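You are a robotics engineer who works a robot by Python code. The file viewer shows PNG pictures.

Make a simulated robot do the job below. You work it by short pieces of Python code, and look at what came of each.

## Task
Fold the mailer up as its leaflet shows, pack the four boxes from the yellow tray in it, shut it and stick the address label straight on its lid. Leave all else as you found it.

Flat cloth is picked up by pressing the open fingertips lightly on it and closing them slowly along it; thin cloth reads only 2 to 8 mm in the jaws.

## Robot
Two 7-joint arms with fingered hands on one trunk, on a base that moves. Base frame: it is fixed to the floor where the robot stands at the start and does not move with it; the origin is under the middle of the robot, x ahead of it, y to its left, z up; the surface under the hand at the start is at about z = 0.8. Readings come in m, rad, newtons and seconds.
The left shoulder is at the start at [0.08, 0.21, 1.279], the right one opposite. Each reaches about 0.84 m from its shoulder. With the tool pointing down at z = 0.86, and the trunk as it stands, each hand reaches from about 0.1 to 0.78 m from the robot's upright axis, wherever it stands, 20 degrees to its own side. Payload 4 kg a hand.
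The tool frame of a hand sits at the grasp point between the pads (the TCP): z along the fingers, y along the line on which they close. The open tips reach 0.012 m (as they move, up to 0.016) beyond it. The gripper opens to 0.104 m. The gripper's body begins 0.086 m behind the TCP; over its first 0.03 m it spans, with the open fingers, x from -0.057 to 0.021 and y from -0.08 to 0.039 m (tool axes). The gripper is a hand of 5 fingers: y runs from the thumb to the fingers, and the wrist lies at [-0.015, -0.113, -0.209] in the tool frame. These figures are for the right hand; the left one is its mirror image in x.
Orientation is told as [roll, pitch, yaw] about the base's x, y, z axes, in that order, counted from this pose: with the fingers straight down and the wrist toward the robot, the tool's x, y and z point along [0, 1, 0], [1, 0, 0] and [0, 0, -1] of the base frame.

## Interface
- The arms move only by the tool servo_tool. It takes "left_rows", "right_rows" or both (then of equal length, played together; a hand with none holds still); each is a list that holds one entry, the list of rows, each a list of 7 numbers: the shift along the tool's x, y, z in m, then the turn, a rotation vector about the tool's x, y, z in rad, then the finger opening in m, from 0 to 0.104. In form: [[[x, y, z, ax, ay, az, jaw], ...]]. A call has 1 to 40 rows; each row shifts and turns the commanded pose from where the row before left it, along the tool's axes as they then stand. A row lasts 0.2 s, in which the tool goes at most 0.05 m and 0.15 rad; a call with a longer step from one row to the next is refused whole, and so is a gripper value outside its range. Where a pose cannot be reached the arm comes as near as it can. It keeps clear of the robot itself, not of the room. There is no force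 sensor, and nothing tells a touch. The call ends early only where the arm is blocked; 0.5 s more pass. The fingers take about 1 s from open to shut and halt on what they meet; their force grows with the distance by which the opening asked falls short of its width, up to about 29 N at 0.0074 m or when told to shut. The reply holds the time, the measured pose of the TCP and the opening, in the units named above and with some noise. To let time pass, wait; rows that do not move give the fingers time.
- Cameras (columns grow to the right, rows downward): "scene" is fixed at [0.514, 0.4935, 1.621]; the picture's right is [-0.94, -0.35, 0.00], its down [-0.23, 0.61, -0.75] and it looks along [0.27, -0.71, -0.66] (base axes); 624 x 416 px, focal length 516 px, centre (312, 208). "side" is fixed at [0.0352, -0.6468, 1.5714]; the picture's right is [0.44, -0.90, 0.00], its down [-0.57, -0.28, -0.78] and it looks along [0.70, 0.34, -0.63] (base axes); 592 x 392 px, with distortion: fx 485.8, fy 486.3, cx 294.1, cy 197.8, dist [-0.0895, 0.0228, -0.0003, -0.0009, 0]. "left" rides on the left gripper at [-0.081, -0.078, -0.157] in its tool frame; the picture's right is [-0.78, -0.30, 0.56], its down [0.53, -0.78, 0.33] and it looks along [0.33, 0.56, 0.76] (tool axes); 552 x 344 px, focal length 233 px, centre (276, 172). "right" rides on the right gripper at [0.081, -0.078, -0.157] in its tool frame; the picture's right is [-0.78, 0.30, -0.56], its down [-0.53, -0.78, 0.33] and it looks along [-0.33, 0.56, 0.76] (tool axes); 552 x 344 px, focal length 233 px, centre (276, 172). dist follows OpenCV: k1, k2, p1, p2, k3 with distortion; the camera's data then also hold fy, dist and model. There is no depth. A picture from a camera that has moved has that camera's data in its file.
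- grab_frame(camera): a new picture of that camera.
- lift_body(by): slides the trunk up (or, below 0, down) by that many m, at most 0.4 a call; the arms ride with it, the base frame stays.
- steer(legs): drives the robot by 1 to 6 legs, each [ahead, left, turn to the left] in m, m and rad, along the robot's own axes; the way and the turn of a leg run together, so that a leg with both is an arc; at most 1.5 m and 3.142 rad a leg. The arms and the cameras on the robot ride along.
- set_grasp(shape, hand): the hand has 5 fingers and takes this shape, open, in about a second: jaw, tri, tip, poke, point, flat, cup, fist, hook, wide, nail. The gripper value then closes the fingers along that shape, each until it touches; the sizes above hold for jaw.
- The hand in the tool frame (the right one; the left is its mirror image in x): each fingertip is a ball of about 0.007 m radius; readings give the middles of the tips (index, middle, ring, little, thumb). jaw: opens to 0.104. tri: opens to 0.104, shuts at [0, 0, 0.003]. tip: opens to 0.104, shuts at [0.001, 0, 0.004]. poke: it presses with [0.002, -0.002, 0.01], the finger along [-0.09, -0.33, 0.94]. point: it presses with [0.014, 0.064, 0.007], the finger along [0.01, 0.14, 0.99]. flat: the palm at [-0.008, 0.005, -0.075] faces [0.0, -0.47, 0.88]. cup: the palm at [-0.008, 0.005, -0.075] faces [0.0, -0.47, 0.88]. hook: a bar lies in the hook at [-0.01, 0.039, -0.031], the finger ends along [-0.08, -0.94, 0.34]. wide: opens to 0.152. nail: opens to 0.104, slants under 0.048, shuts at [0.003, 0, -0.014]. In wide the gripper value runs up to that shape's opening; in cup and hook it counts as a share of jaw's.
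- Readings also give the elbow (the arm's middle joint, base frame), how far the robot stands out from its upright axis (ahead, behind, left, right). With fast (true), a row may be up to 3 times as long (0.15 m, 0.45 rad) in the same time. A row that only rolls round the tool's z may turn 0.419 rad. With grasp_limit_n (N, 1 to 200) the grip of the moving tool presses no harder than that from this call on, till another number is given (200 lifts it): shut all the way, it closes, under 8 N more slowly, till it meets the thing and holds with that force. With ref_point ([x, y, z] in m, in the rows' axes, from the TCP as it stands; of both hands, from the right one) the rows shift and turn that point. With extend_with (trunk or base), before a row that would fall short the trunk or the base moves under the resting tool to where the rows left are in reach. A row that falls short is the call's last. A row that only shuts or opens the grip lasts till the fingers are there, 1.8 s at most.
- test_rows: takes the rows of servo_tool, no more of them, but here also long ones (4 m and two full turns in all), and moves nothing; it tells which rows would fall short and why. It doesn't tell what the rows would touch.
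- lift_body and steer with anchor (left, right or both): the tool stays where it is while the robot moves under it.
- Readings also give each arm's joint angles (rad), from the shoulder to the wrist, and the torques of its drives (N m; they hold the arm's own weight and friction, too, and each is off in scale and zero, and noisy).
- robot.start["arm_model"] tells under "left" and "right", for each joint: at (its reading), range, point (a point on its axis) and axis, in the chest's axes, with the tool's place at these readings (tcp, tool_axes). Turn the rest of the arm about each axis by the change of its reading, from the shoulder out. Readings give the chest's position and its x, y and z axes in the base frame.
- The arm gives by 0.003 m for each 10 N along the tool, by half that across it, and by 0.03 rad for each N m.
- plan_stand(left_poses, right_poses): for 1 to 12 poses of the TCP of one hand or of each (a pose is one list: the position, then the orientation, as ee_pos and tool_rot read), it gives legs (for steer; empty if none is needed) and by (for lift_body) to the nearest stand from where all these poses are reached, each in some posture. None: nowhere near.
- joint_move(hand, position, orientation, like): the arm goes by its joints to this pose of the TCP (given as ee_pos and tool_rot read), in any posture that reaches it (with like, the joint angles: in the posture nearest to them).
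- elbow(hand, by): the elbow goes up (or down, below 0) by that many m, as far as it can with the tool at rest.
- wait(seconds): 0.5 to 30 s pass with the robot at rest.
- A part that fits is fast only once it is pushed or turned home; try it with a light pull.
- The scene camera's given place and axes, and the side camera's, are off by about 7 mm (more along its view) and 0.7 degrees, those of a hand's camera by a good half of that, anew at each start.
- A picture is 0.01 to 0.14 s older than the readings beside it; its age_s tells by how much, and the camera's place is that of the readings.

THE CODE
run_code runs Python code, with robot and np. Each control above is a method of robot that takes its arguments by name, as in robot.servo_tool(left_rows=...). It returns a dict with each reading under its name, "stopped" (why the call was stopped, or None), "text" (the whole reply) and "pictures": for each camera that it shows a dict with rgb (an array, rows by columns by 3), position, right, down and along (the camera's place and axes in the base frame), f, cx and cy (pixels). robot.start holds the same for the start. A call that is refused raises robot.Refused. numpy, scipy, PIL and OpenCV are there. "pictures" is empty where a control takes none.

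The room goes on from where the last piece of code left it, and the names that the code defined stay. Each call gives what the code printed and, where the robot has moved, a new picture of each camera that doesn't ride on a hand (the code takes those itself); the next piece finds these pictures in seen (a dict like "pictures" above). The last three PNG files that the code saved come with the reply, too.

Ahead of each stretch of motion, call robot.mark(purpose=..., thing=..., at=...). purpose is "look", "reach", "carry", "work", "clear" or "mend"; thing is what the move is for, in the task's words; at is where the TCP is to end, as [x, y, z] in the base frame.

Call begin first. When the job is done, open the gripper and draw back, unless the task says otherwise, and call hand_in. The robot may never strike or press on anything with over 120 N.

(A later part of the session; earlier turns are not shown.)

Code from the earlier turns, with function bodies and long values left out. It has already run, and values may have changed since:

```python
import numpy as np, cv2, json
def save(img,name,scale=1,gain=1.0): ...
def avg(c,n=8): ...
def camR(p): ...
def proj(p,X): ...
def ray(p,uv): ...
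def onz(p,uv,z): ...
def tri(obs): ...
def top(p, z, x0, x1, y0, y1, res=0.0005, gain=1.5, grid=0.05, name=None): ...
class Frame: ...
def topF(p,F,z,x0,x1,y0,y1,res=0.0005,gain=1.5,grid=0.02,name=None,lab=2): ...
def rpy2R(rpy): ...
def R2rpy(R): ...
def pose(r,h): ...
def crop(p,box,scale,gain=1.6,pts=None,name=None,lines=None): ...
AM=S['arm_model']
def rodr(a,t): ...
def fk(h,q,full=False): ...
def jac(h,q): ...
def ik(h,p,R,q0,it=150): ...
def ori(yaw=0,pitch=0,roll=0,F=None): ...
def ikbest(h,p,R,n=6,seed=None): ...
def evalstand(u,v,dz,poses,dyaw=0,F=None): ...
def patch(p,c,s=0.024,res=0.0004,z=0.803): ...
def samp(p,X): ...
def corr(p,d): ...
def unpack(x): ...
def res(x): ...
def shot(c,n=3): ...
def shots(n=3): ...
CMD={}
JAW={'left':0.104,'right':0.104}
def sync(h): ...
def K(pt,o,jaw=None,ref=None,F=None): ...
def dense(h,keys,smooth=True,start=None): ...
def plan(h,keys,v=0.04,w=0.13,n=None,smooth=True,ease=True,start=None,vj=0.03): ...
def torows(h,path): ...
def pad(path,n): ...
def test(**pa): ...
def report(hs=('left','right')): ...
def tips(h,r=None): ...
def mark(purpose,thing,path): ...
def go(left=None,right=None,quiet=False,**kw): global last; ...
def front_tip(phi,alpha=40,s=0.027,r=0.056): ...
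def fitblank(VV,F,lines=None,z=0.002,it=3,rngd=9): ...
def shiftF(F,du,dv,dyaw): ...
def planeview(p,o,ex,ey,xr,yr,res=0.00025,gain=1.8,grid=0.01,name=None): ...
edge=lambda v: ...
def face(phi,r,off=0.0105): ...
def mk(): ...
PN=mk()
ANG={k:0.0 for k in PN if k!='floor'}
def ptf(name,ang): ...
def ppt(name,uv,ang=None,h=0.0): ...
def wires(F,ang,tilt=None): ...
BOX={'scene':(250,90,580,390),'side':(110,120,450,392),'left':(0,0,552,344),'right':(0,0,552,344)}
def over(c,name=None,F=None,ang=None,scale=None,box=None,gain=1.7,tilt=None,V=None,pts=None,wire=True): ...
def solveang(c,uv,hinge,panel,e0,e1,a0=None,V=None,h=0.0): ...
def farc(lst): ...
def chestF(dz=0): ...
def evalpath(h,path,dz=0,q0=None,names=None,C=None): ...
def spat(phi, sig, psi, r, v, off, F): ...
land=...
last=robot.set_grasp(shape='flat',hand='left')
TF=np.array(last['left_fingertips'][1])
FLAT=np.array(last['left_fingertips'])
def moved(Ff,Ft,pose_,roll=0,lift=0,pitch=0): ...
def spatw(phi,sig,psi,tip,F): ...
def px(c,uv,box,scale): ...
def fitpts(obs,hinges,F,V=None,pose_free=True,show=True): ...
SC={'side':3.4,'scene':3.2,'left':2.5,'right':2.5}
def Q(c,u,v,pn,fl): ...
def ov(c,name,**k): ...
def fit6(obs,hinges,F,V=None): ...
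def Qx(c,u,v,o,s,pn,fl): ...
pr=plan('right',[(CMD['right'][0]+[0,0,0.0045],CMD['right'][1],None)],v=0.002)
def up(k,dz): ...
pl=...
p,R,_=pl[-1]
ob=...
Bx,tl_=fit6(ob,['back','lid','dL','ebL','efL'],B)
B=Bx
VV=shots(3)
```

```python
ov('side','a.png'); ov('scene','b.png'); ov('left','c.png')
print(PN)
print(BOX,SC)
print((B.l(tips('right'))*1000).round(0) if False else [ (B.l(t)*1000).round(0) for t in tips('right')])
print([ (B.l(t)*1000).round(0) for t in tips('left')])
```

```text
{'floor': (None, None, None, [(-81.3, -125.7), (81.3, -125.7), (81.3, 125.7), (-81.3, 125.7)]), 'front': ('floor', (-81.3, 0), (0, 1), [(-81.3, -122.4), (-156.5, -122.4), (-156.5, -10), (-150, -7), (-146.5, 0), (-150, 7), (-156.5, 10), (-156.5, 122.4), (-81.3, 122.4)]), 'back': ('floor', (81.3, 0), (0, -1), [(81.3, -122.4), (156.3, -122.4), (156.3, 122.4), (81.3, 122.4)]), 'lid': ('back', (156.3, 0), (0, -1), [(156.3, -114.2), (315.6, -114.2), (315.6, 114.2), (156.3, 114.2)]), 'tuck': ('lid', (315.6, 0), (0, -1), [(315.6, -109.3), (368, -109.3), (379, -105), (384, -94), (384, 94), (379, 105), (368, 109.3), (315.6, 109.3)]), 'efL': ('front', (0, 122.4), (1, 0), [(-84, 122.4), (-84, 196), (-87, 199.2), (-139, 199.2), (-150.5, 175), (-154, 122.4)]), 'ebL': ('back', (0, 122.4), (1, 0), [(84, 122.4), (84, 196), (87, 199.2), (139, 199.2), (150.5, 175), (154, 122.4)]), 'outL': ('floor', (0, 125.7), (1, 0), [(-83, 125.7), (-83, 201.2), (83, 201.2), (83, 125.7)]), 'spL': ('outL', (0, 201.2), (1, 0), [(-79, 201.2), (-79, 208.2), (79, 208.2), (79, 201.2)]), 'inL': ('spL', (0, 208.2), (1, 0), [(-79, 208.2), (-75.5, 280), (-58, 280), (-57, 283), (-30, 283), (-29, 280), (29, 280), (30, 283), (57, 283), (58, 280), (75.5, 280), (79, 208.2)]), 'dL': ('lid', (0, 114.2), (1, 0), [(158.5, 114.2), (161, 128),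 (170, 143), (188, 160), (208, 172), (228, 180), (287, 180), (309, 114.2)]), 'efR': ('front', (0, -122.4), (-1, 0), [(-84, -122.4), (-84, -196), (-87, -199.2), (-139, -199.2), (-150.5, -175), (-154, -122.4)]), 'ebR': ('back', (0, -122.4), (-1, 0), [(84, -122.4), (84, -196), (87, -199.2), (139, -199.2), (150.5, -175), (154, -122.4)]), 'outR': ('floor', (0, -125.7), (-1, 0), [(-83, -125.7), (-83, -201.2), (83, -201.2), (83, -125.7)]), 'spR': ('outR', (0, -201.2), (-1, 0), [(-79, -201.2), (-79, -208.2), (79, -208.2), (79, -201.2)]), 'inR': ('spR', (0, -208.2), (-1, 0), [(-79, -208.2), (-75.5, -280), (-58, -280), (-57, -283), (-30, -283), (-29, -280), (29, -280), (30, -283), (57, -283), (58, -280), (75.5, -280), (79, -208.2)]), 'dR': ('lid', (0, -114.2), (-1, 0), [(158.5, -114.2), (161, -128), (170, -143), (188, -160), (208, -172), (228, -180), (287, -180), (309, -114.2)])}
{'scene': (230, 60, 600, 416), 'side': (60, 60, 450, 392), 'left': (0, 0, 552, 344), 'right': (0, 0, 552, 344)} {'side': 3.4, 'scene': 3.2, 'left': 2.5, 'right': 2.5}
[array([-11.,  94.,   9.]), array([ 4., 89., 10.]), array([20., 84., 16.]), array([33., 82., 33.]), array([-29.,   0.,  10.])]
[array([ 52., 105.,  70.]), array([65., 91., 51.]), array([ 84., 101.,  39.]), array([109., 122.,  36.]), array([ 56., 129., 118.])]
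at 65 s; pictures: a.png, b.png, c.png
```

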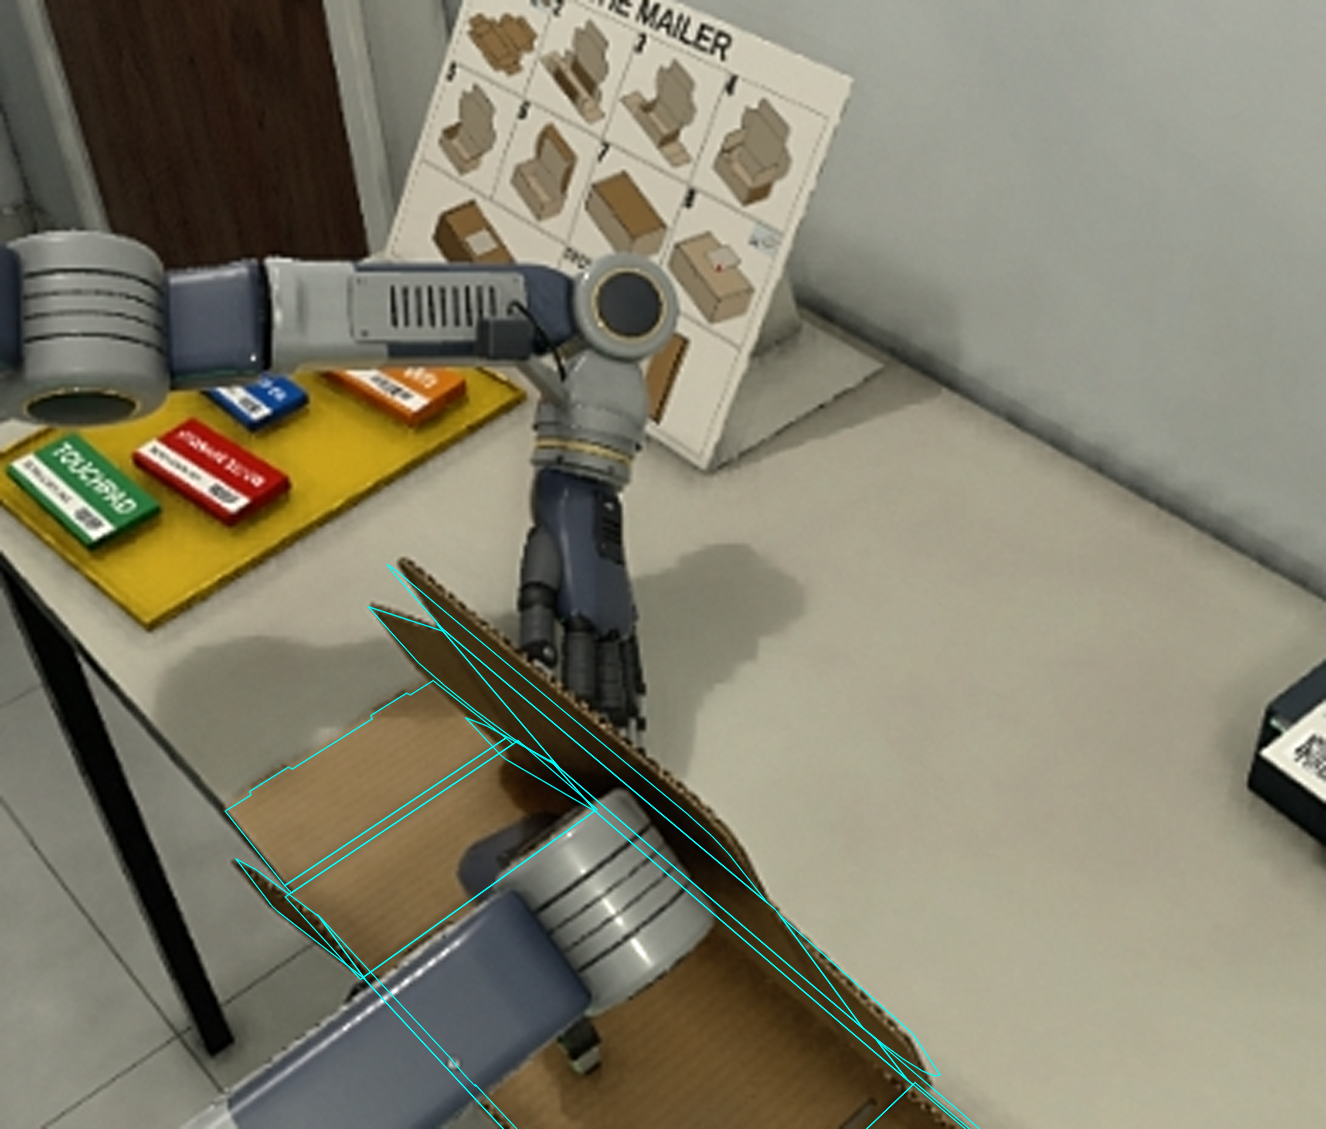

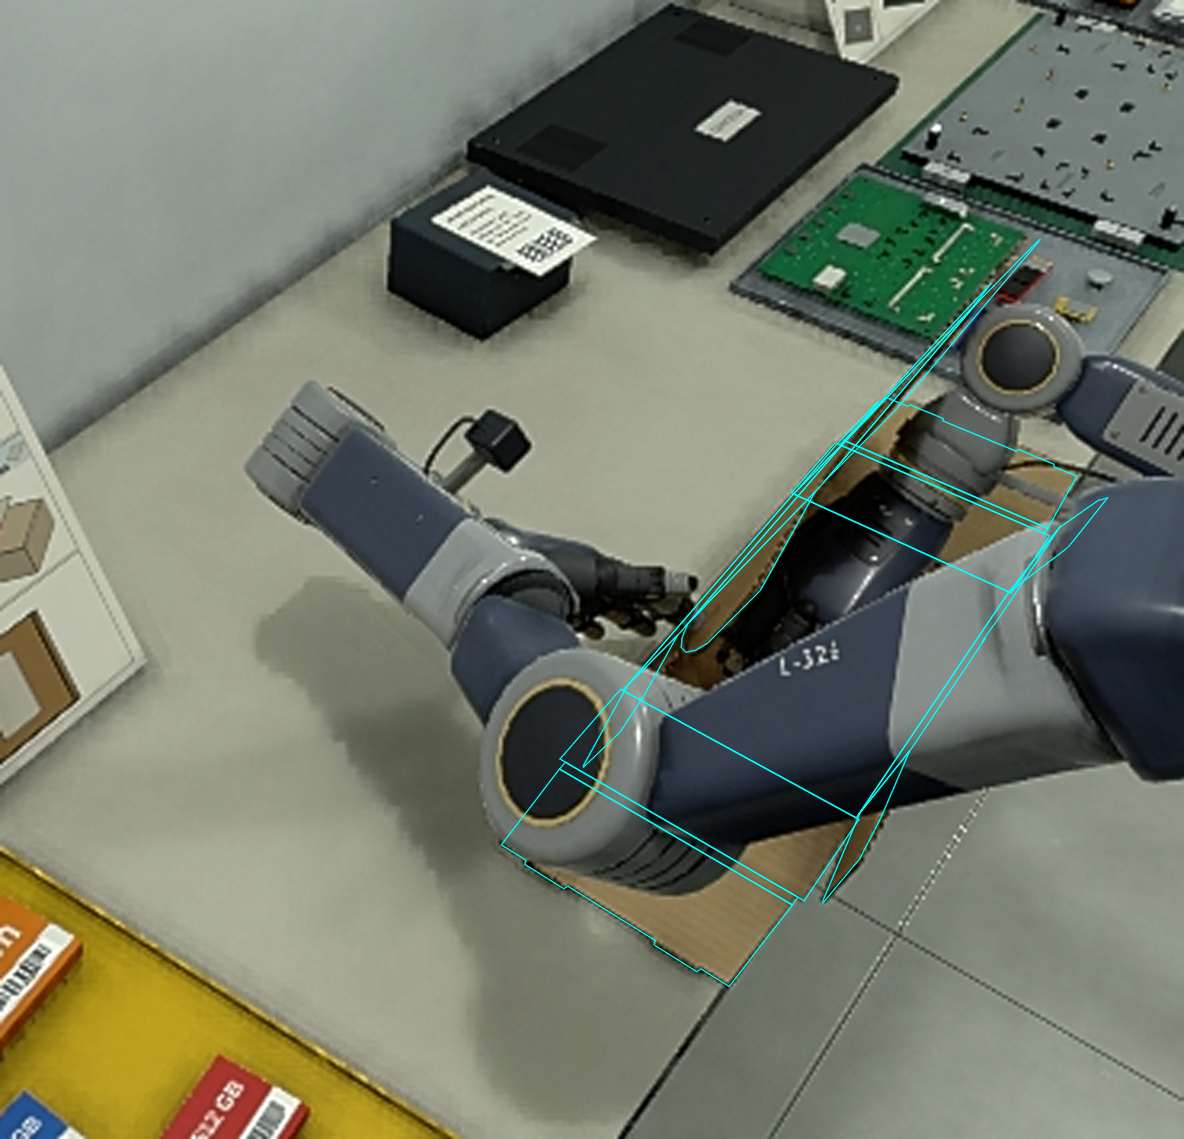

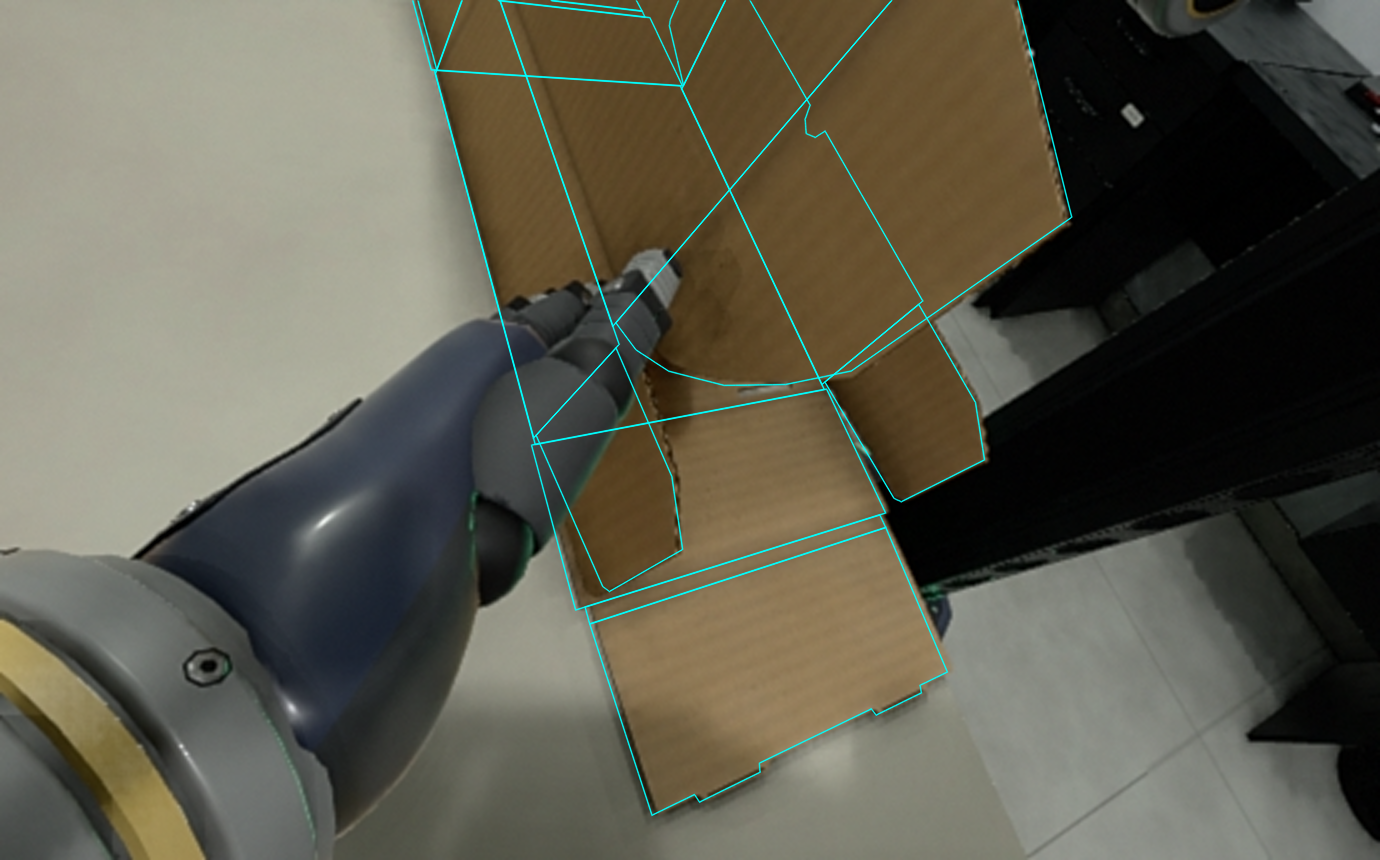

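```python
print(B.l(CMD['right'][0])*1000, np.degrees(R2rpy(B.R.T@CMD['right'][1]))[::-1])
print(AM['right']['rng'].T)
pr=B.l(CMD['right'][0]); yr=np.degrees(R2rpy(B.R.T@CMD['right'][1]))[::-1]
kr=K([pr[0]-0.001,pr[1],0.0055],(yr[0],yr[1],-19))
PR=plan('right',[kr],w=0.09)
evalpath('right',PR,q0=np.array(last['right_joint angles']))
print('cur',B.l(CMD['left'][0]+CMD['left'][1]@TF)*1000, TF)
ks=[spat(ph,-40+(131-ph),8,0.057,0.10,-0.004,B) for ph in (124,131)]
for k in ks: print(B.l(k[0]+k[1]@TF)*1000,np.degrees(R2rpy(B.R.T@k[1]))[::-1])
print(np.degrees(R2rpy(B.R.T@CMD['left'][1]))[::-1])
for ph in (120,126,132,138):
    k=spat(ph,-40,8,0.057,0.10,-0.003,B); print(ph,(B.l(k[0]+k[1]@TF)*1000).round(),np.degrees(R2rpy(B.R.T@k[1]))[::-1].round(),[(B.l(k[0]+k[1]@np.array(t))*1000).round() for t in last['left_fingertips']])
evalpath('left',[spat(ph,-40,8,0.057,0.10,-0.003,B) for ph in (126,132,138)],q0=np.array(last['left_joint angles']))
```

```text
[-17.48554841  45.05534219  10.        ] [ 7.53147848e+01  1.27222187e-14 -4.00000000e+00]
[[-1.8675  -1.15192 -2.56563  0.03491 -2.86234 -2.00713 -3.00197]
 [ 1.8675   2.16421  2.56563  2.56563  2.86234  2.00713  3.00197]]
0     err 0.000 0.00 marg 0.61 j6 [-0.47  0.04  0.26  1.6   0.6  -1.4  -1.42] elb [ 0.07 -0.21 -0.3 ] wr [ 0.36 -0.15 -0.26] wr_h 0.219
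1     err 0.000 0.00 marg 0.71 j6 [-0.5  -0.03  0.26  1.65  0.61 -1.3  -1.46] elb [ 0.05 -0.22 -0.3 ] wr [ 0.34 -0.15 -0.26] wr_h 0.215
2     err 0.000 0.00 marg 0.82 j6 [-0.56 -0.09  0.28  1.69  0.61 -1.19 -1.49] elb [ 0.04 -0.23 -0.3 ] wr [ 0.32 -0.15 -0.27] wr_h 0.211
3     err 0.000 0.00 marg 0.86 j4 [-0.61 -0.12  0.31  1.7   0.61 -1.14 -1.5 ] elb [ 0.03 -0.24 -0.3 ] wr [ 0.32 -0.15 -0.27] wr_h 0.208
cur [54.9236558  96.38285322 41.26997384] [ 0.0104  0.1014 -0.015 ]
[ 46.10985421 100.          46.51837002] [-89.60411253   9.36148264 -56.30999608]
[ 40.88579703 100.          41.89420996] [-93.90809306  13.76806835 -50.306682  ]
[-98.02974051  13.76806835 -50.306682  ]
120 [ 50. 100.  49.] [-96.  13. -62.] [array([ 45., 107.,  71.]), array([54., 94., 50.]), array([ 70., 105.,  35.]), array([ 93., 127.,  27.]), array([ 57., 130., 118.])]
126 [ 45. 100.  46.] [-95.  13. -55.] [array([ 38., 107.,  67.]), array([49., 94., 47.]), array([ 66., 105.,  34.]), array([ 90., 127.,  28.]), array([ 45., 130., 115.])]
132 [ 41. 100.  42.] [-94.  14. -49.] [array([ 31., 107.,  62.]), array([44., 94., 43.]), array([ 63., 105.,  32.]), array([ 87., 127.,  29.]), array([ 34., 130., 111.])]
138 [ 37. 100.  37.] [-92.  14. -43.] [array([ 25., 107.,  56.]), array([40., 94., 39.]), array([ 60., 105.,  30.]), array([ 84., 127.,  29.]), array([ 22., 130., 105.])]
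0     err 0.000 0.00 marg 0.28 j6 [ 0.47  0.94 -1.41  0.69  1.84 -1.72 -0.78] elb [ 0.28  0.34 -0.18] wr [ 0.55  0.24 -0.28] wr_h 0.199
1     err 0.000 0.00 marg 0.38 j6 [ 0.57  0.93 -1.47  0.88  1.79 -1.63 -0.74] elb [ 0.27  0.36 -0.18] wr [ 0.53  0.24 -0.27] wr_h 0.213
2     err 0.000 0.00 marg 0.47 j6 [ 0.66  0.91 -1.51  1.04  1.71 -1.54 -0.69] elb [ 0.25  0.37 -0.18] wr [ 0.51  0.23 -0.25] wr_h 0.224
at 65 s; pictures: none, as the robot has not moved
```

```python
PL=plan('left',[spat(134,-40,8,0.054,0.10,-0.003,B)],v=0.008,w=0.06)
PL=[(CMD['left'][0],CMD['left'][1],JAW['left'])]*2+PL
print(len(PL),len(PR))
mark('work','mailer back wall',PL)
go(left=PL,right=PR)
VV=shots(3)
ANG['back']=128
ov('side','a.png'); ov('scene','b.png'); ov('left','c.png')
```

```text
6 4
t 66.8 chest z 1.279
left tcp [ 32.9 201.2  65.4] ypr [-91.3  13.2 -46.6] err [3.8 1.4 5.2] [-0.7 -0.6  1.7] gap 0.0001 q [ 0.55  0.72 -1.01  0.96  1.36 -1.8  -0.72] tau [-1.68, 2.88, -0.97, 6.25, 0.65, -2.63, -0.48]
right tcp [-21.4  47.4  15.2] ypr [ 75.7  -1.3 -19.4] err [-3.   2.3  9.7] [ 1.2 -0.7  0.3] gap 0.082 q [-0.56 -0.13  0.26  1.74  0.63 -1.15 -1.5 ] tau [-0.61, 0.54, 0.56, -0.16, -1.52, 0.89, -0.14]
at 67 s; pictures: scene, side, a.png, b.png, c.png
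```

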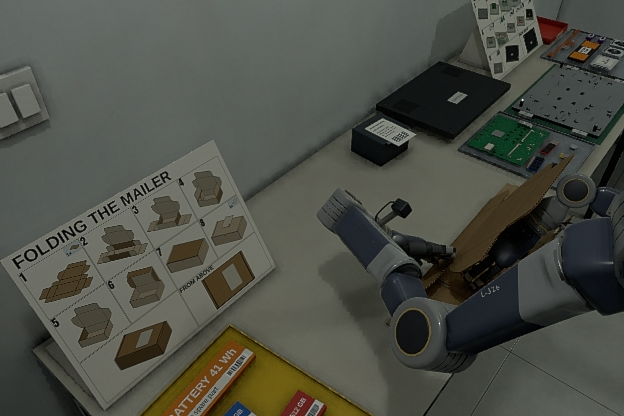

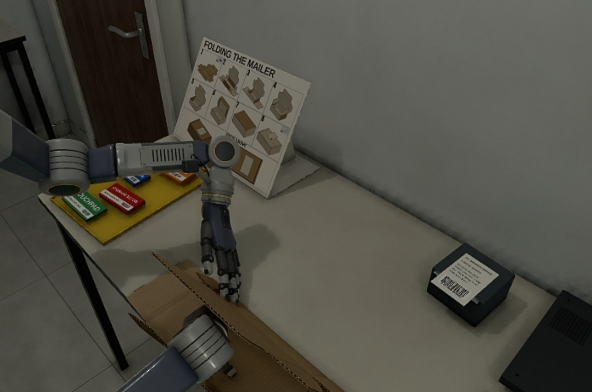

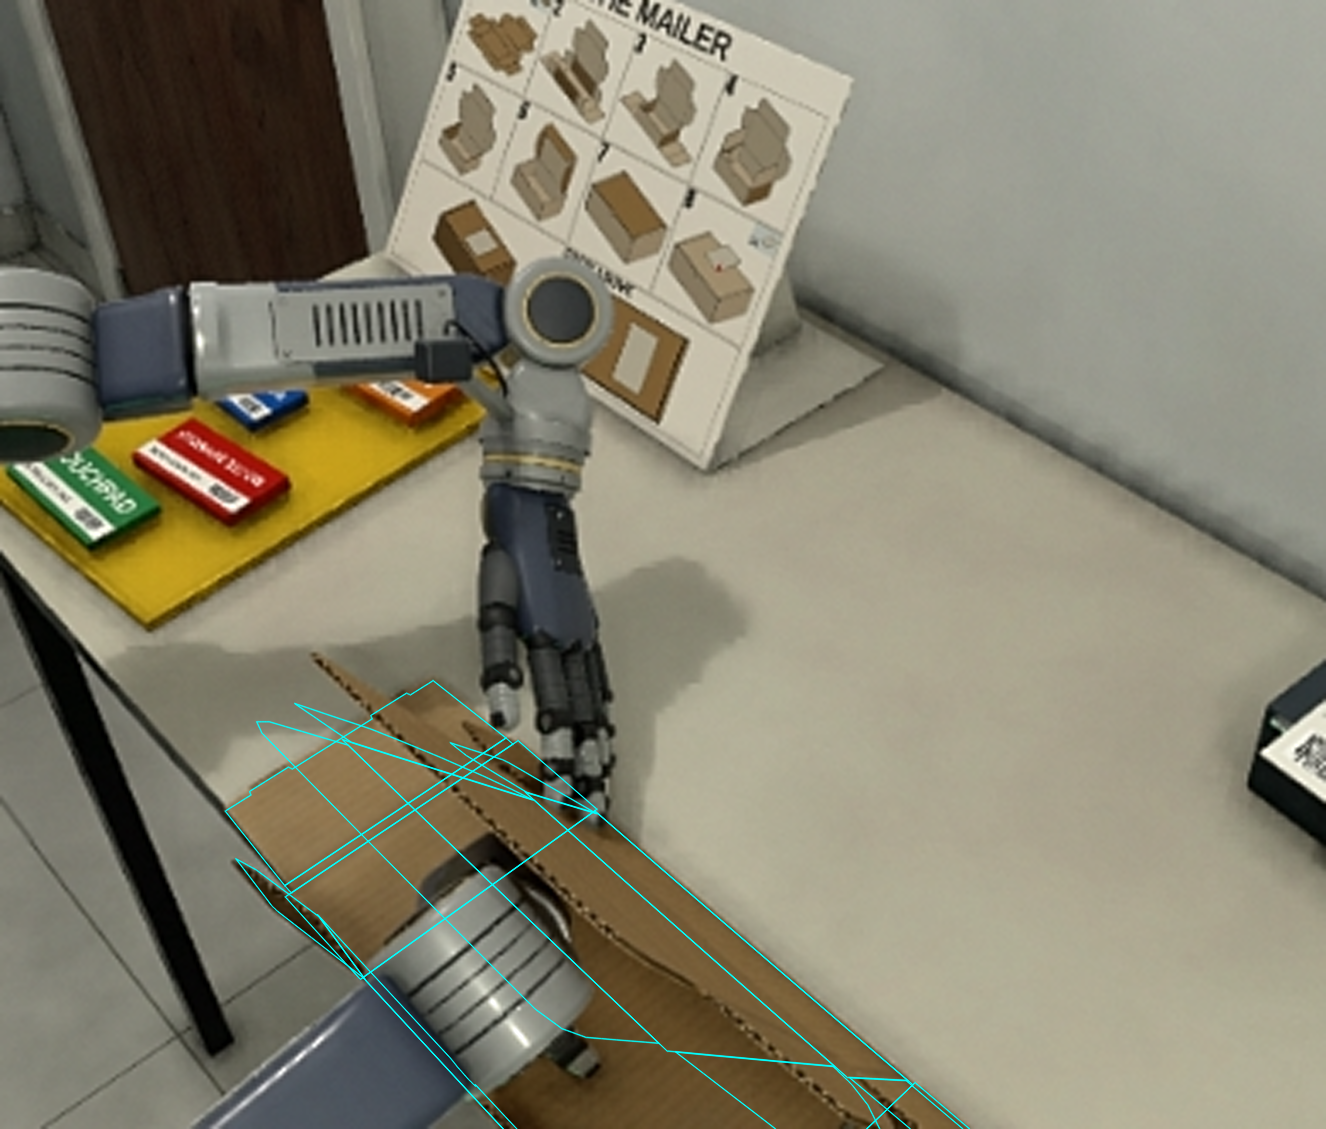

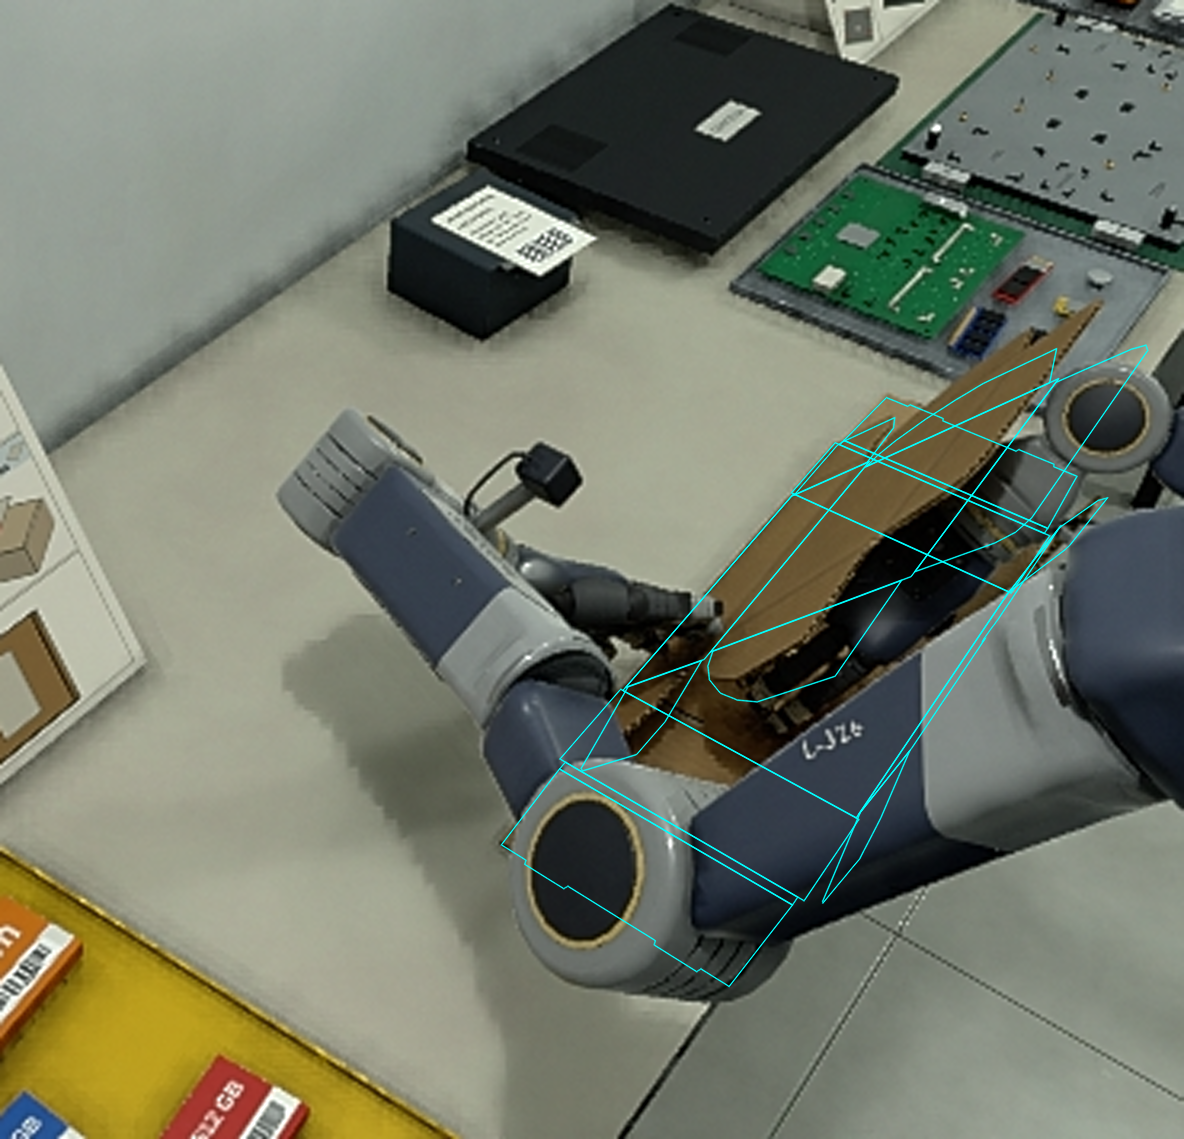

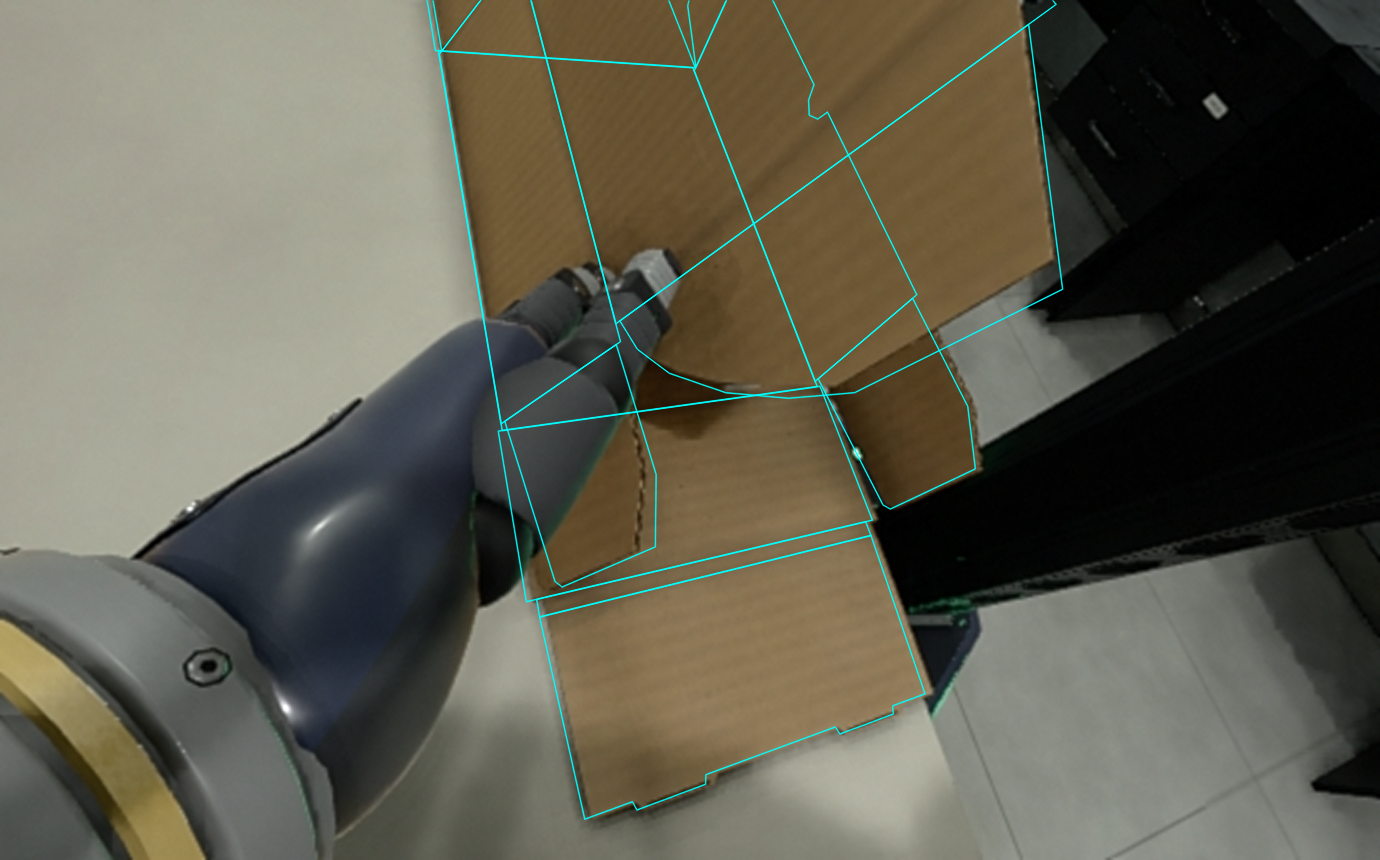

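```python
obs=[Q('left',589,818,'inL',(75.5,280)),Q('left',931,693,'inL',(-75.5,280)),Q('left',982,469,'efL',(-139,199.2)),Q('left',637,553,'ebL',(139,199.2)),Q('left',1054,259,'dL',(287,180)),Q('side',314,655,'dL',(287,180)),Q('side',465,722,'ebL',(139,199.2)),Q('scene',1098,300,'dR',(287,-180)),Q('side',226,810,'inL',(-75.5,280)),Q('scene',888,398,'inR',(75.5,-280))]
F2,tl=fit6(obs,['back','lid','dL','ebL'],B)
ov('side','a.png',F=F2,tilt=tl); ov('scene','b.png',F=F2,tilt=tl); ov('left','c.png',F=F2,tilt=tl)
print([ (B.l(t)*1000).round(0) for t in tips('left')])
```

```text
shift [-2.   0.7] -0.06 roll,pitch,z [-0.6  1.4  2.4] {'back': 119.9, 'lid': 2.1, 'dL': 9.9, 'ebL': 5.5} res [ 0.1  0.4  0.1  0.8  0.5  2.3  1.7 20.8  1.5  0.8]
[array([ 41., 100.,  68.]), array([56., 91., 48.]), array([ 71., 107.,  36.]), array([ 95., 129.,  34.]), array([ 37., 132., 113.])]
at 67 s; pictures: a.png, b.png, c.png
```

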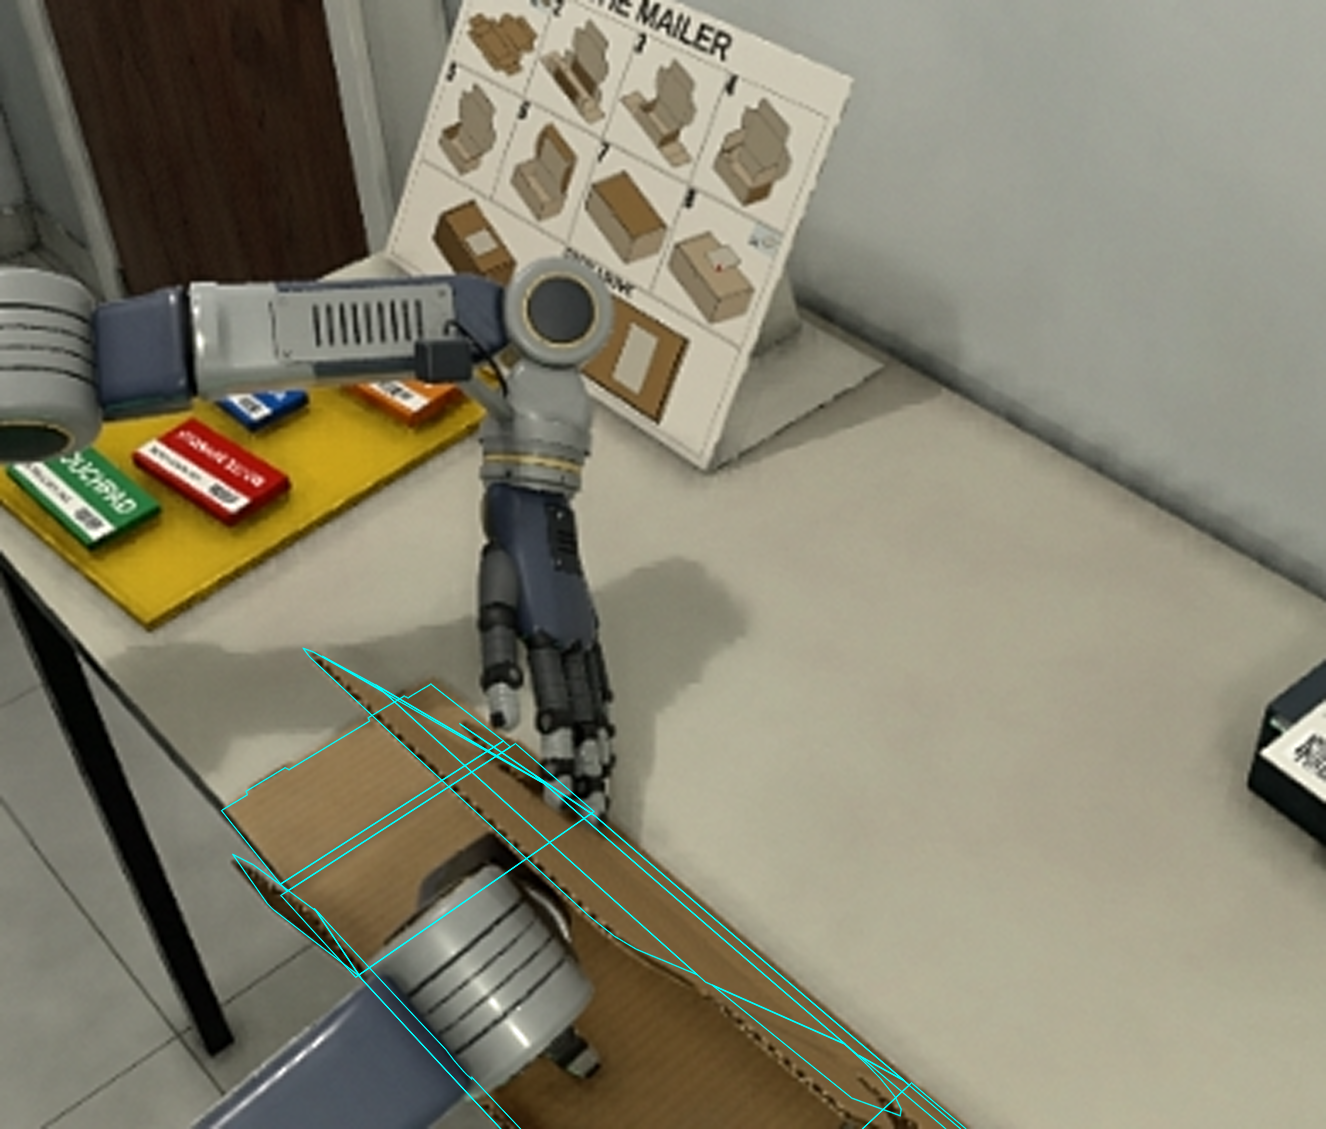

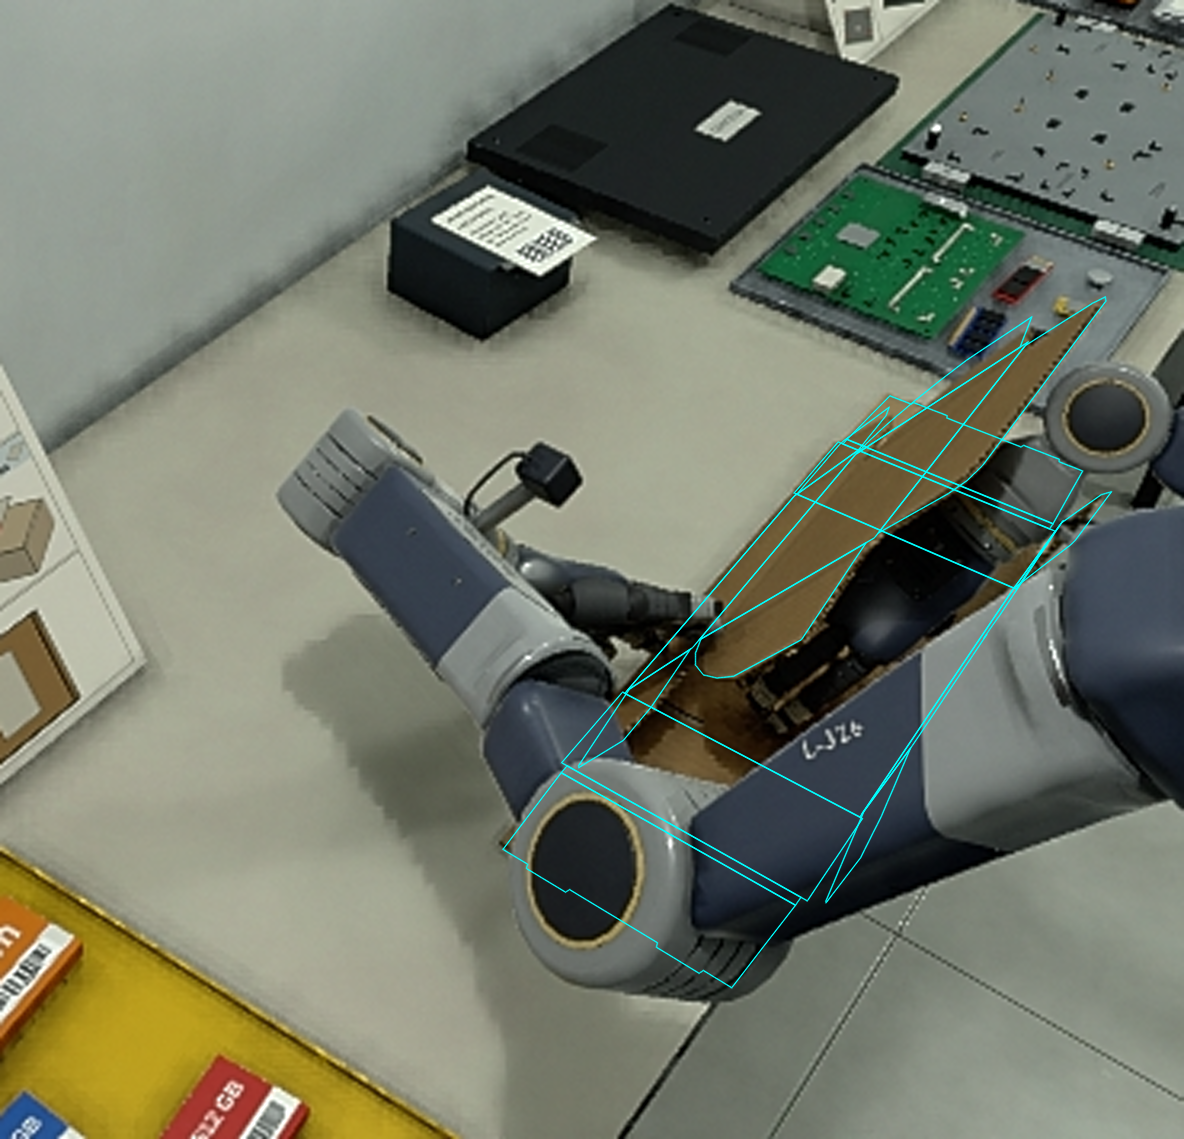

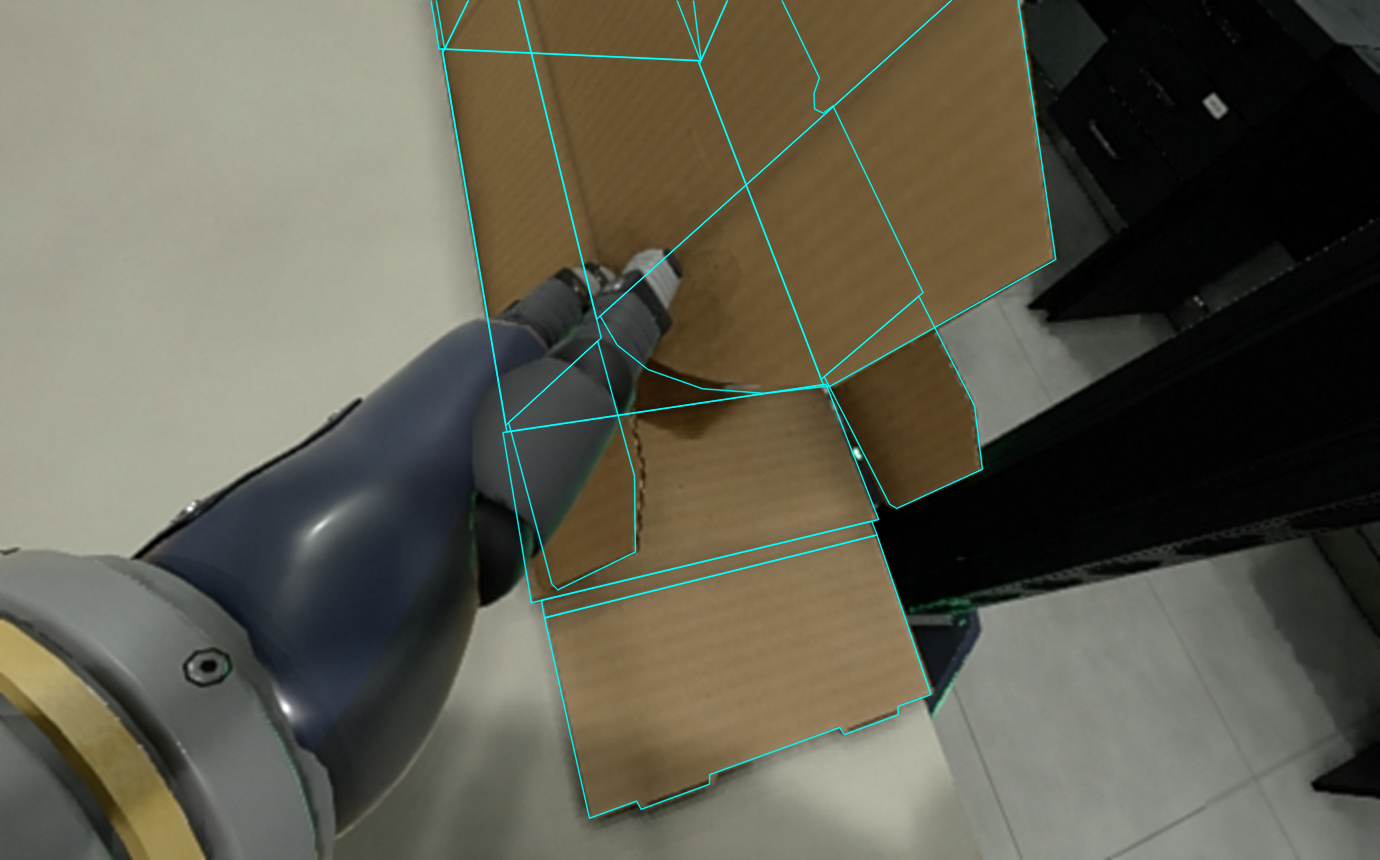

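```python
k=spat(140,-40,8,0.054,0.10,-0.011,B)
print((B.l(k[0]+k[1]@TF)*1000).round(),(B.l(CMD['left'][0]+CMD['left'][1]@TF)*1000).round())
PL=plan('left',[k],v=0.008,w=0.05)
mark('work','mailer back wall',PL)
go(left=PL)
VV=shots(3)
ANG['back']=134; ANG['lid']=-8
ov('side','a.png'); ov('scene','b.png'); ov('left','c.png')
print([ (B.l(t)*1000).round(0) for t in tips('left')])
```

```text
[ 33. 100.  28.] [ 42. 100.  38.]
t 68.1 chest z 1.279
left tcp [ 24.  200.2  54.2] ypr [-88.3  12.  -39.9] err [6.  0.3 5.9] [-2.2 -1.1  3.1] gap 0.0001 q [ 0.66  0.64 -1.04  1.13  1.26 -1.74 -0.71] tau [-3.16, 1.12, -3.88, 4.58, -0.19, -3.56, -0.69]
right tcp [-21.7  47.   15.1] ypr [ 75.8  -1.2 -19.6] err [-3.2  1.9  9.6] [ 1.  -0.9  0.4] gap 0.0812 q [-0.56 -0.14  0.26  1.74  0.63 -1.14 -1.5 ] tau [-0.83, 0.57, 0.36, -0.36, -1.36, 0.95, -0.04]
[array([35., 98., 62.]), array([52., 91., 43.]), array([ 68., 106.,  31.]), array([ 91., 129.,  31.]), array([ 25., 132., 103.])]
at 68 s; pictures: scene, side, a.png, b.png, c.png
```

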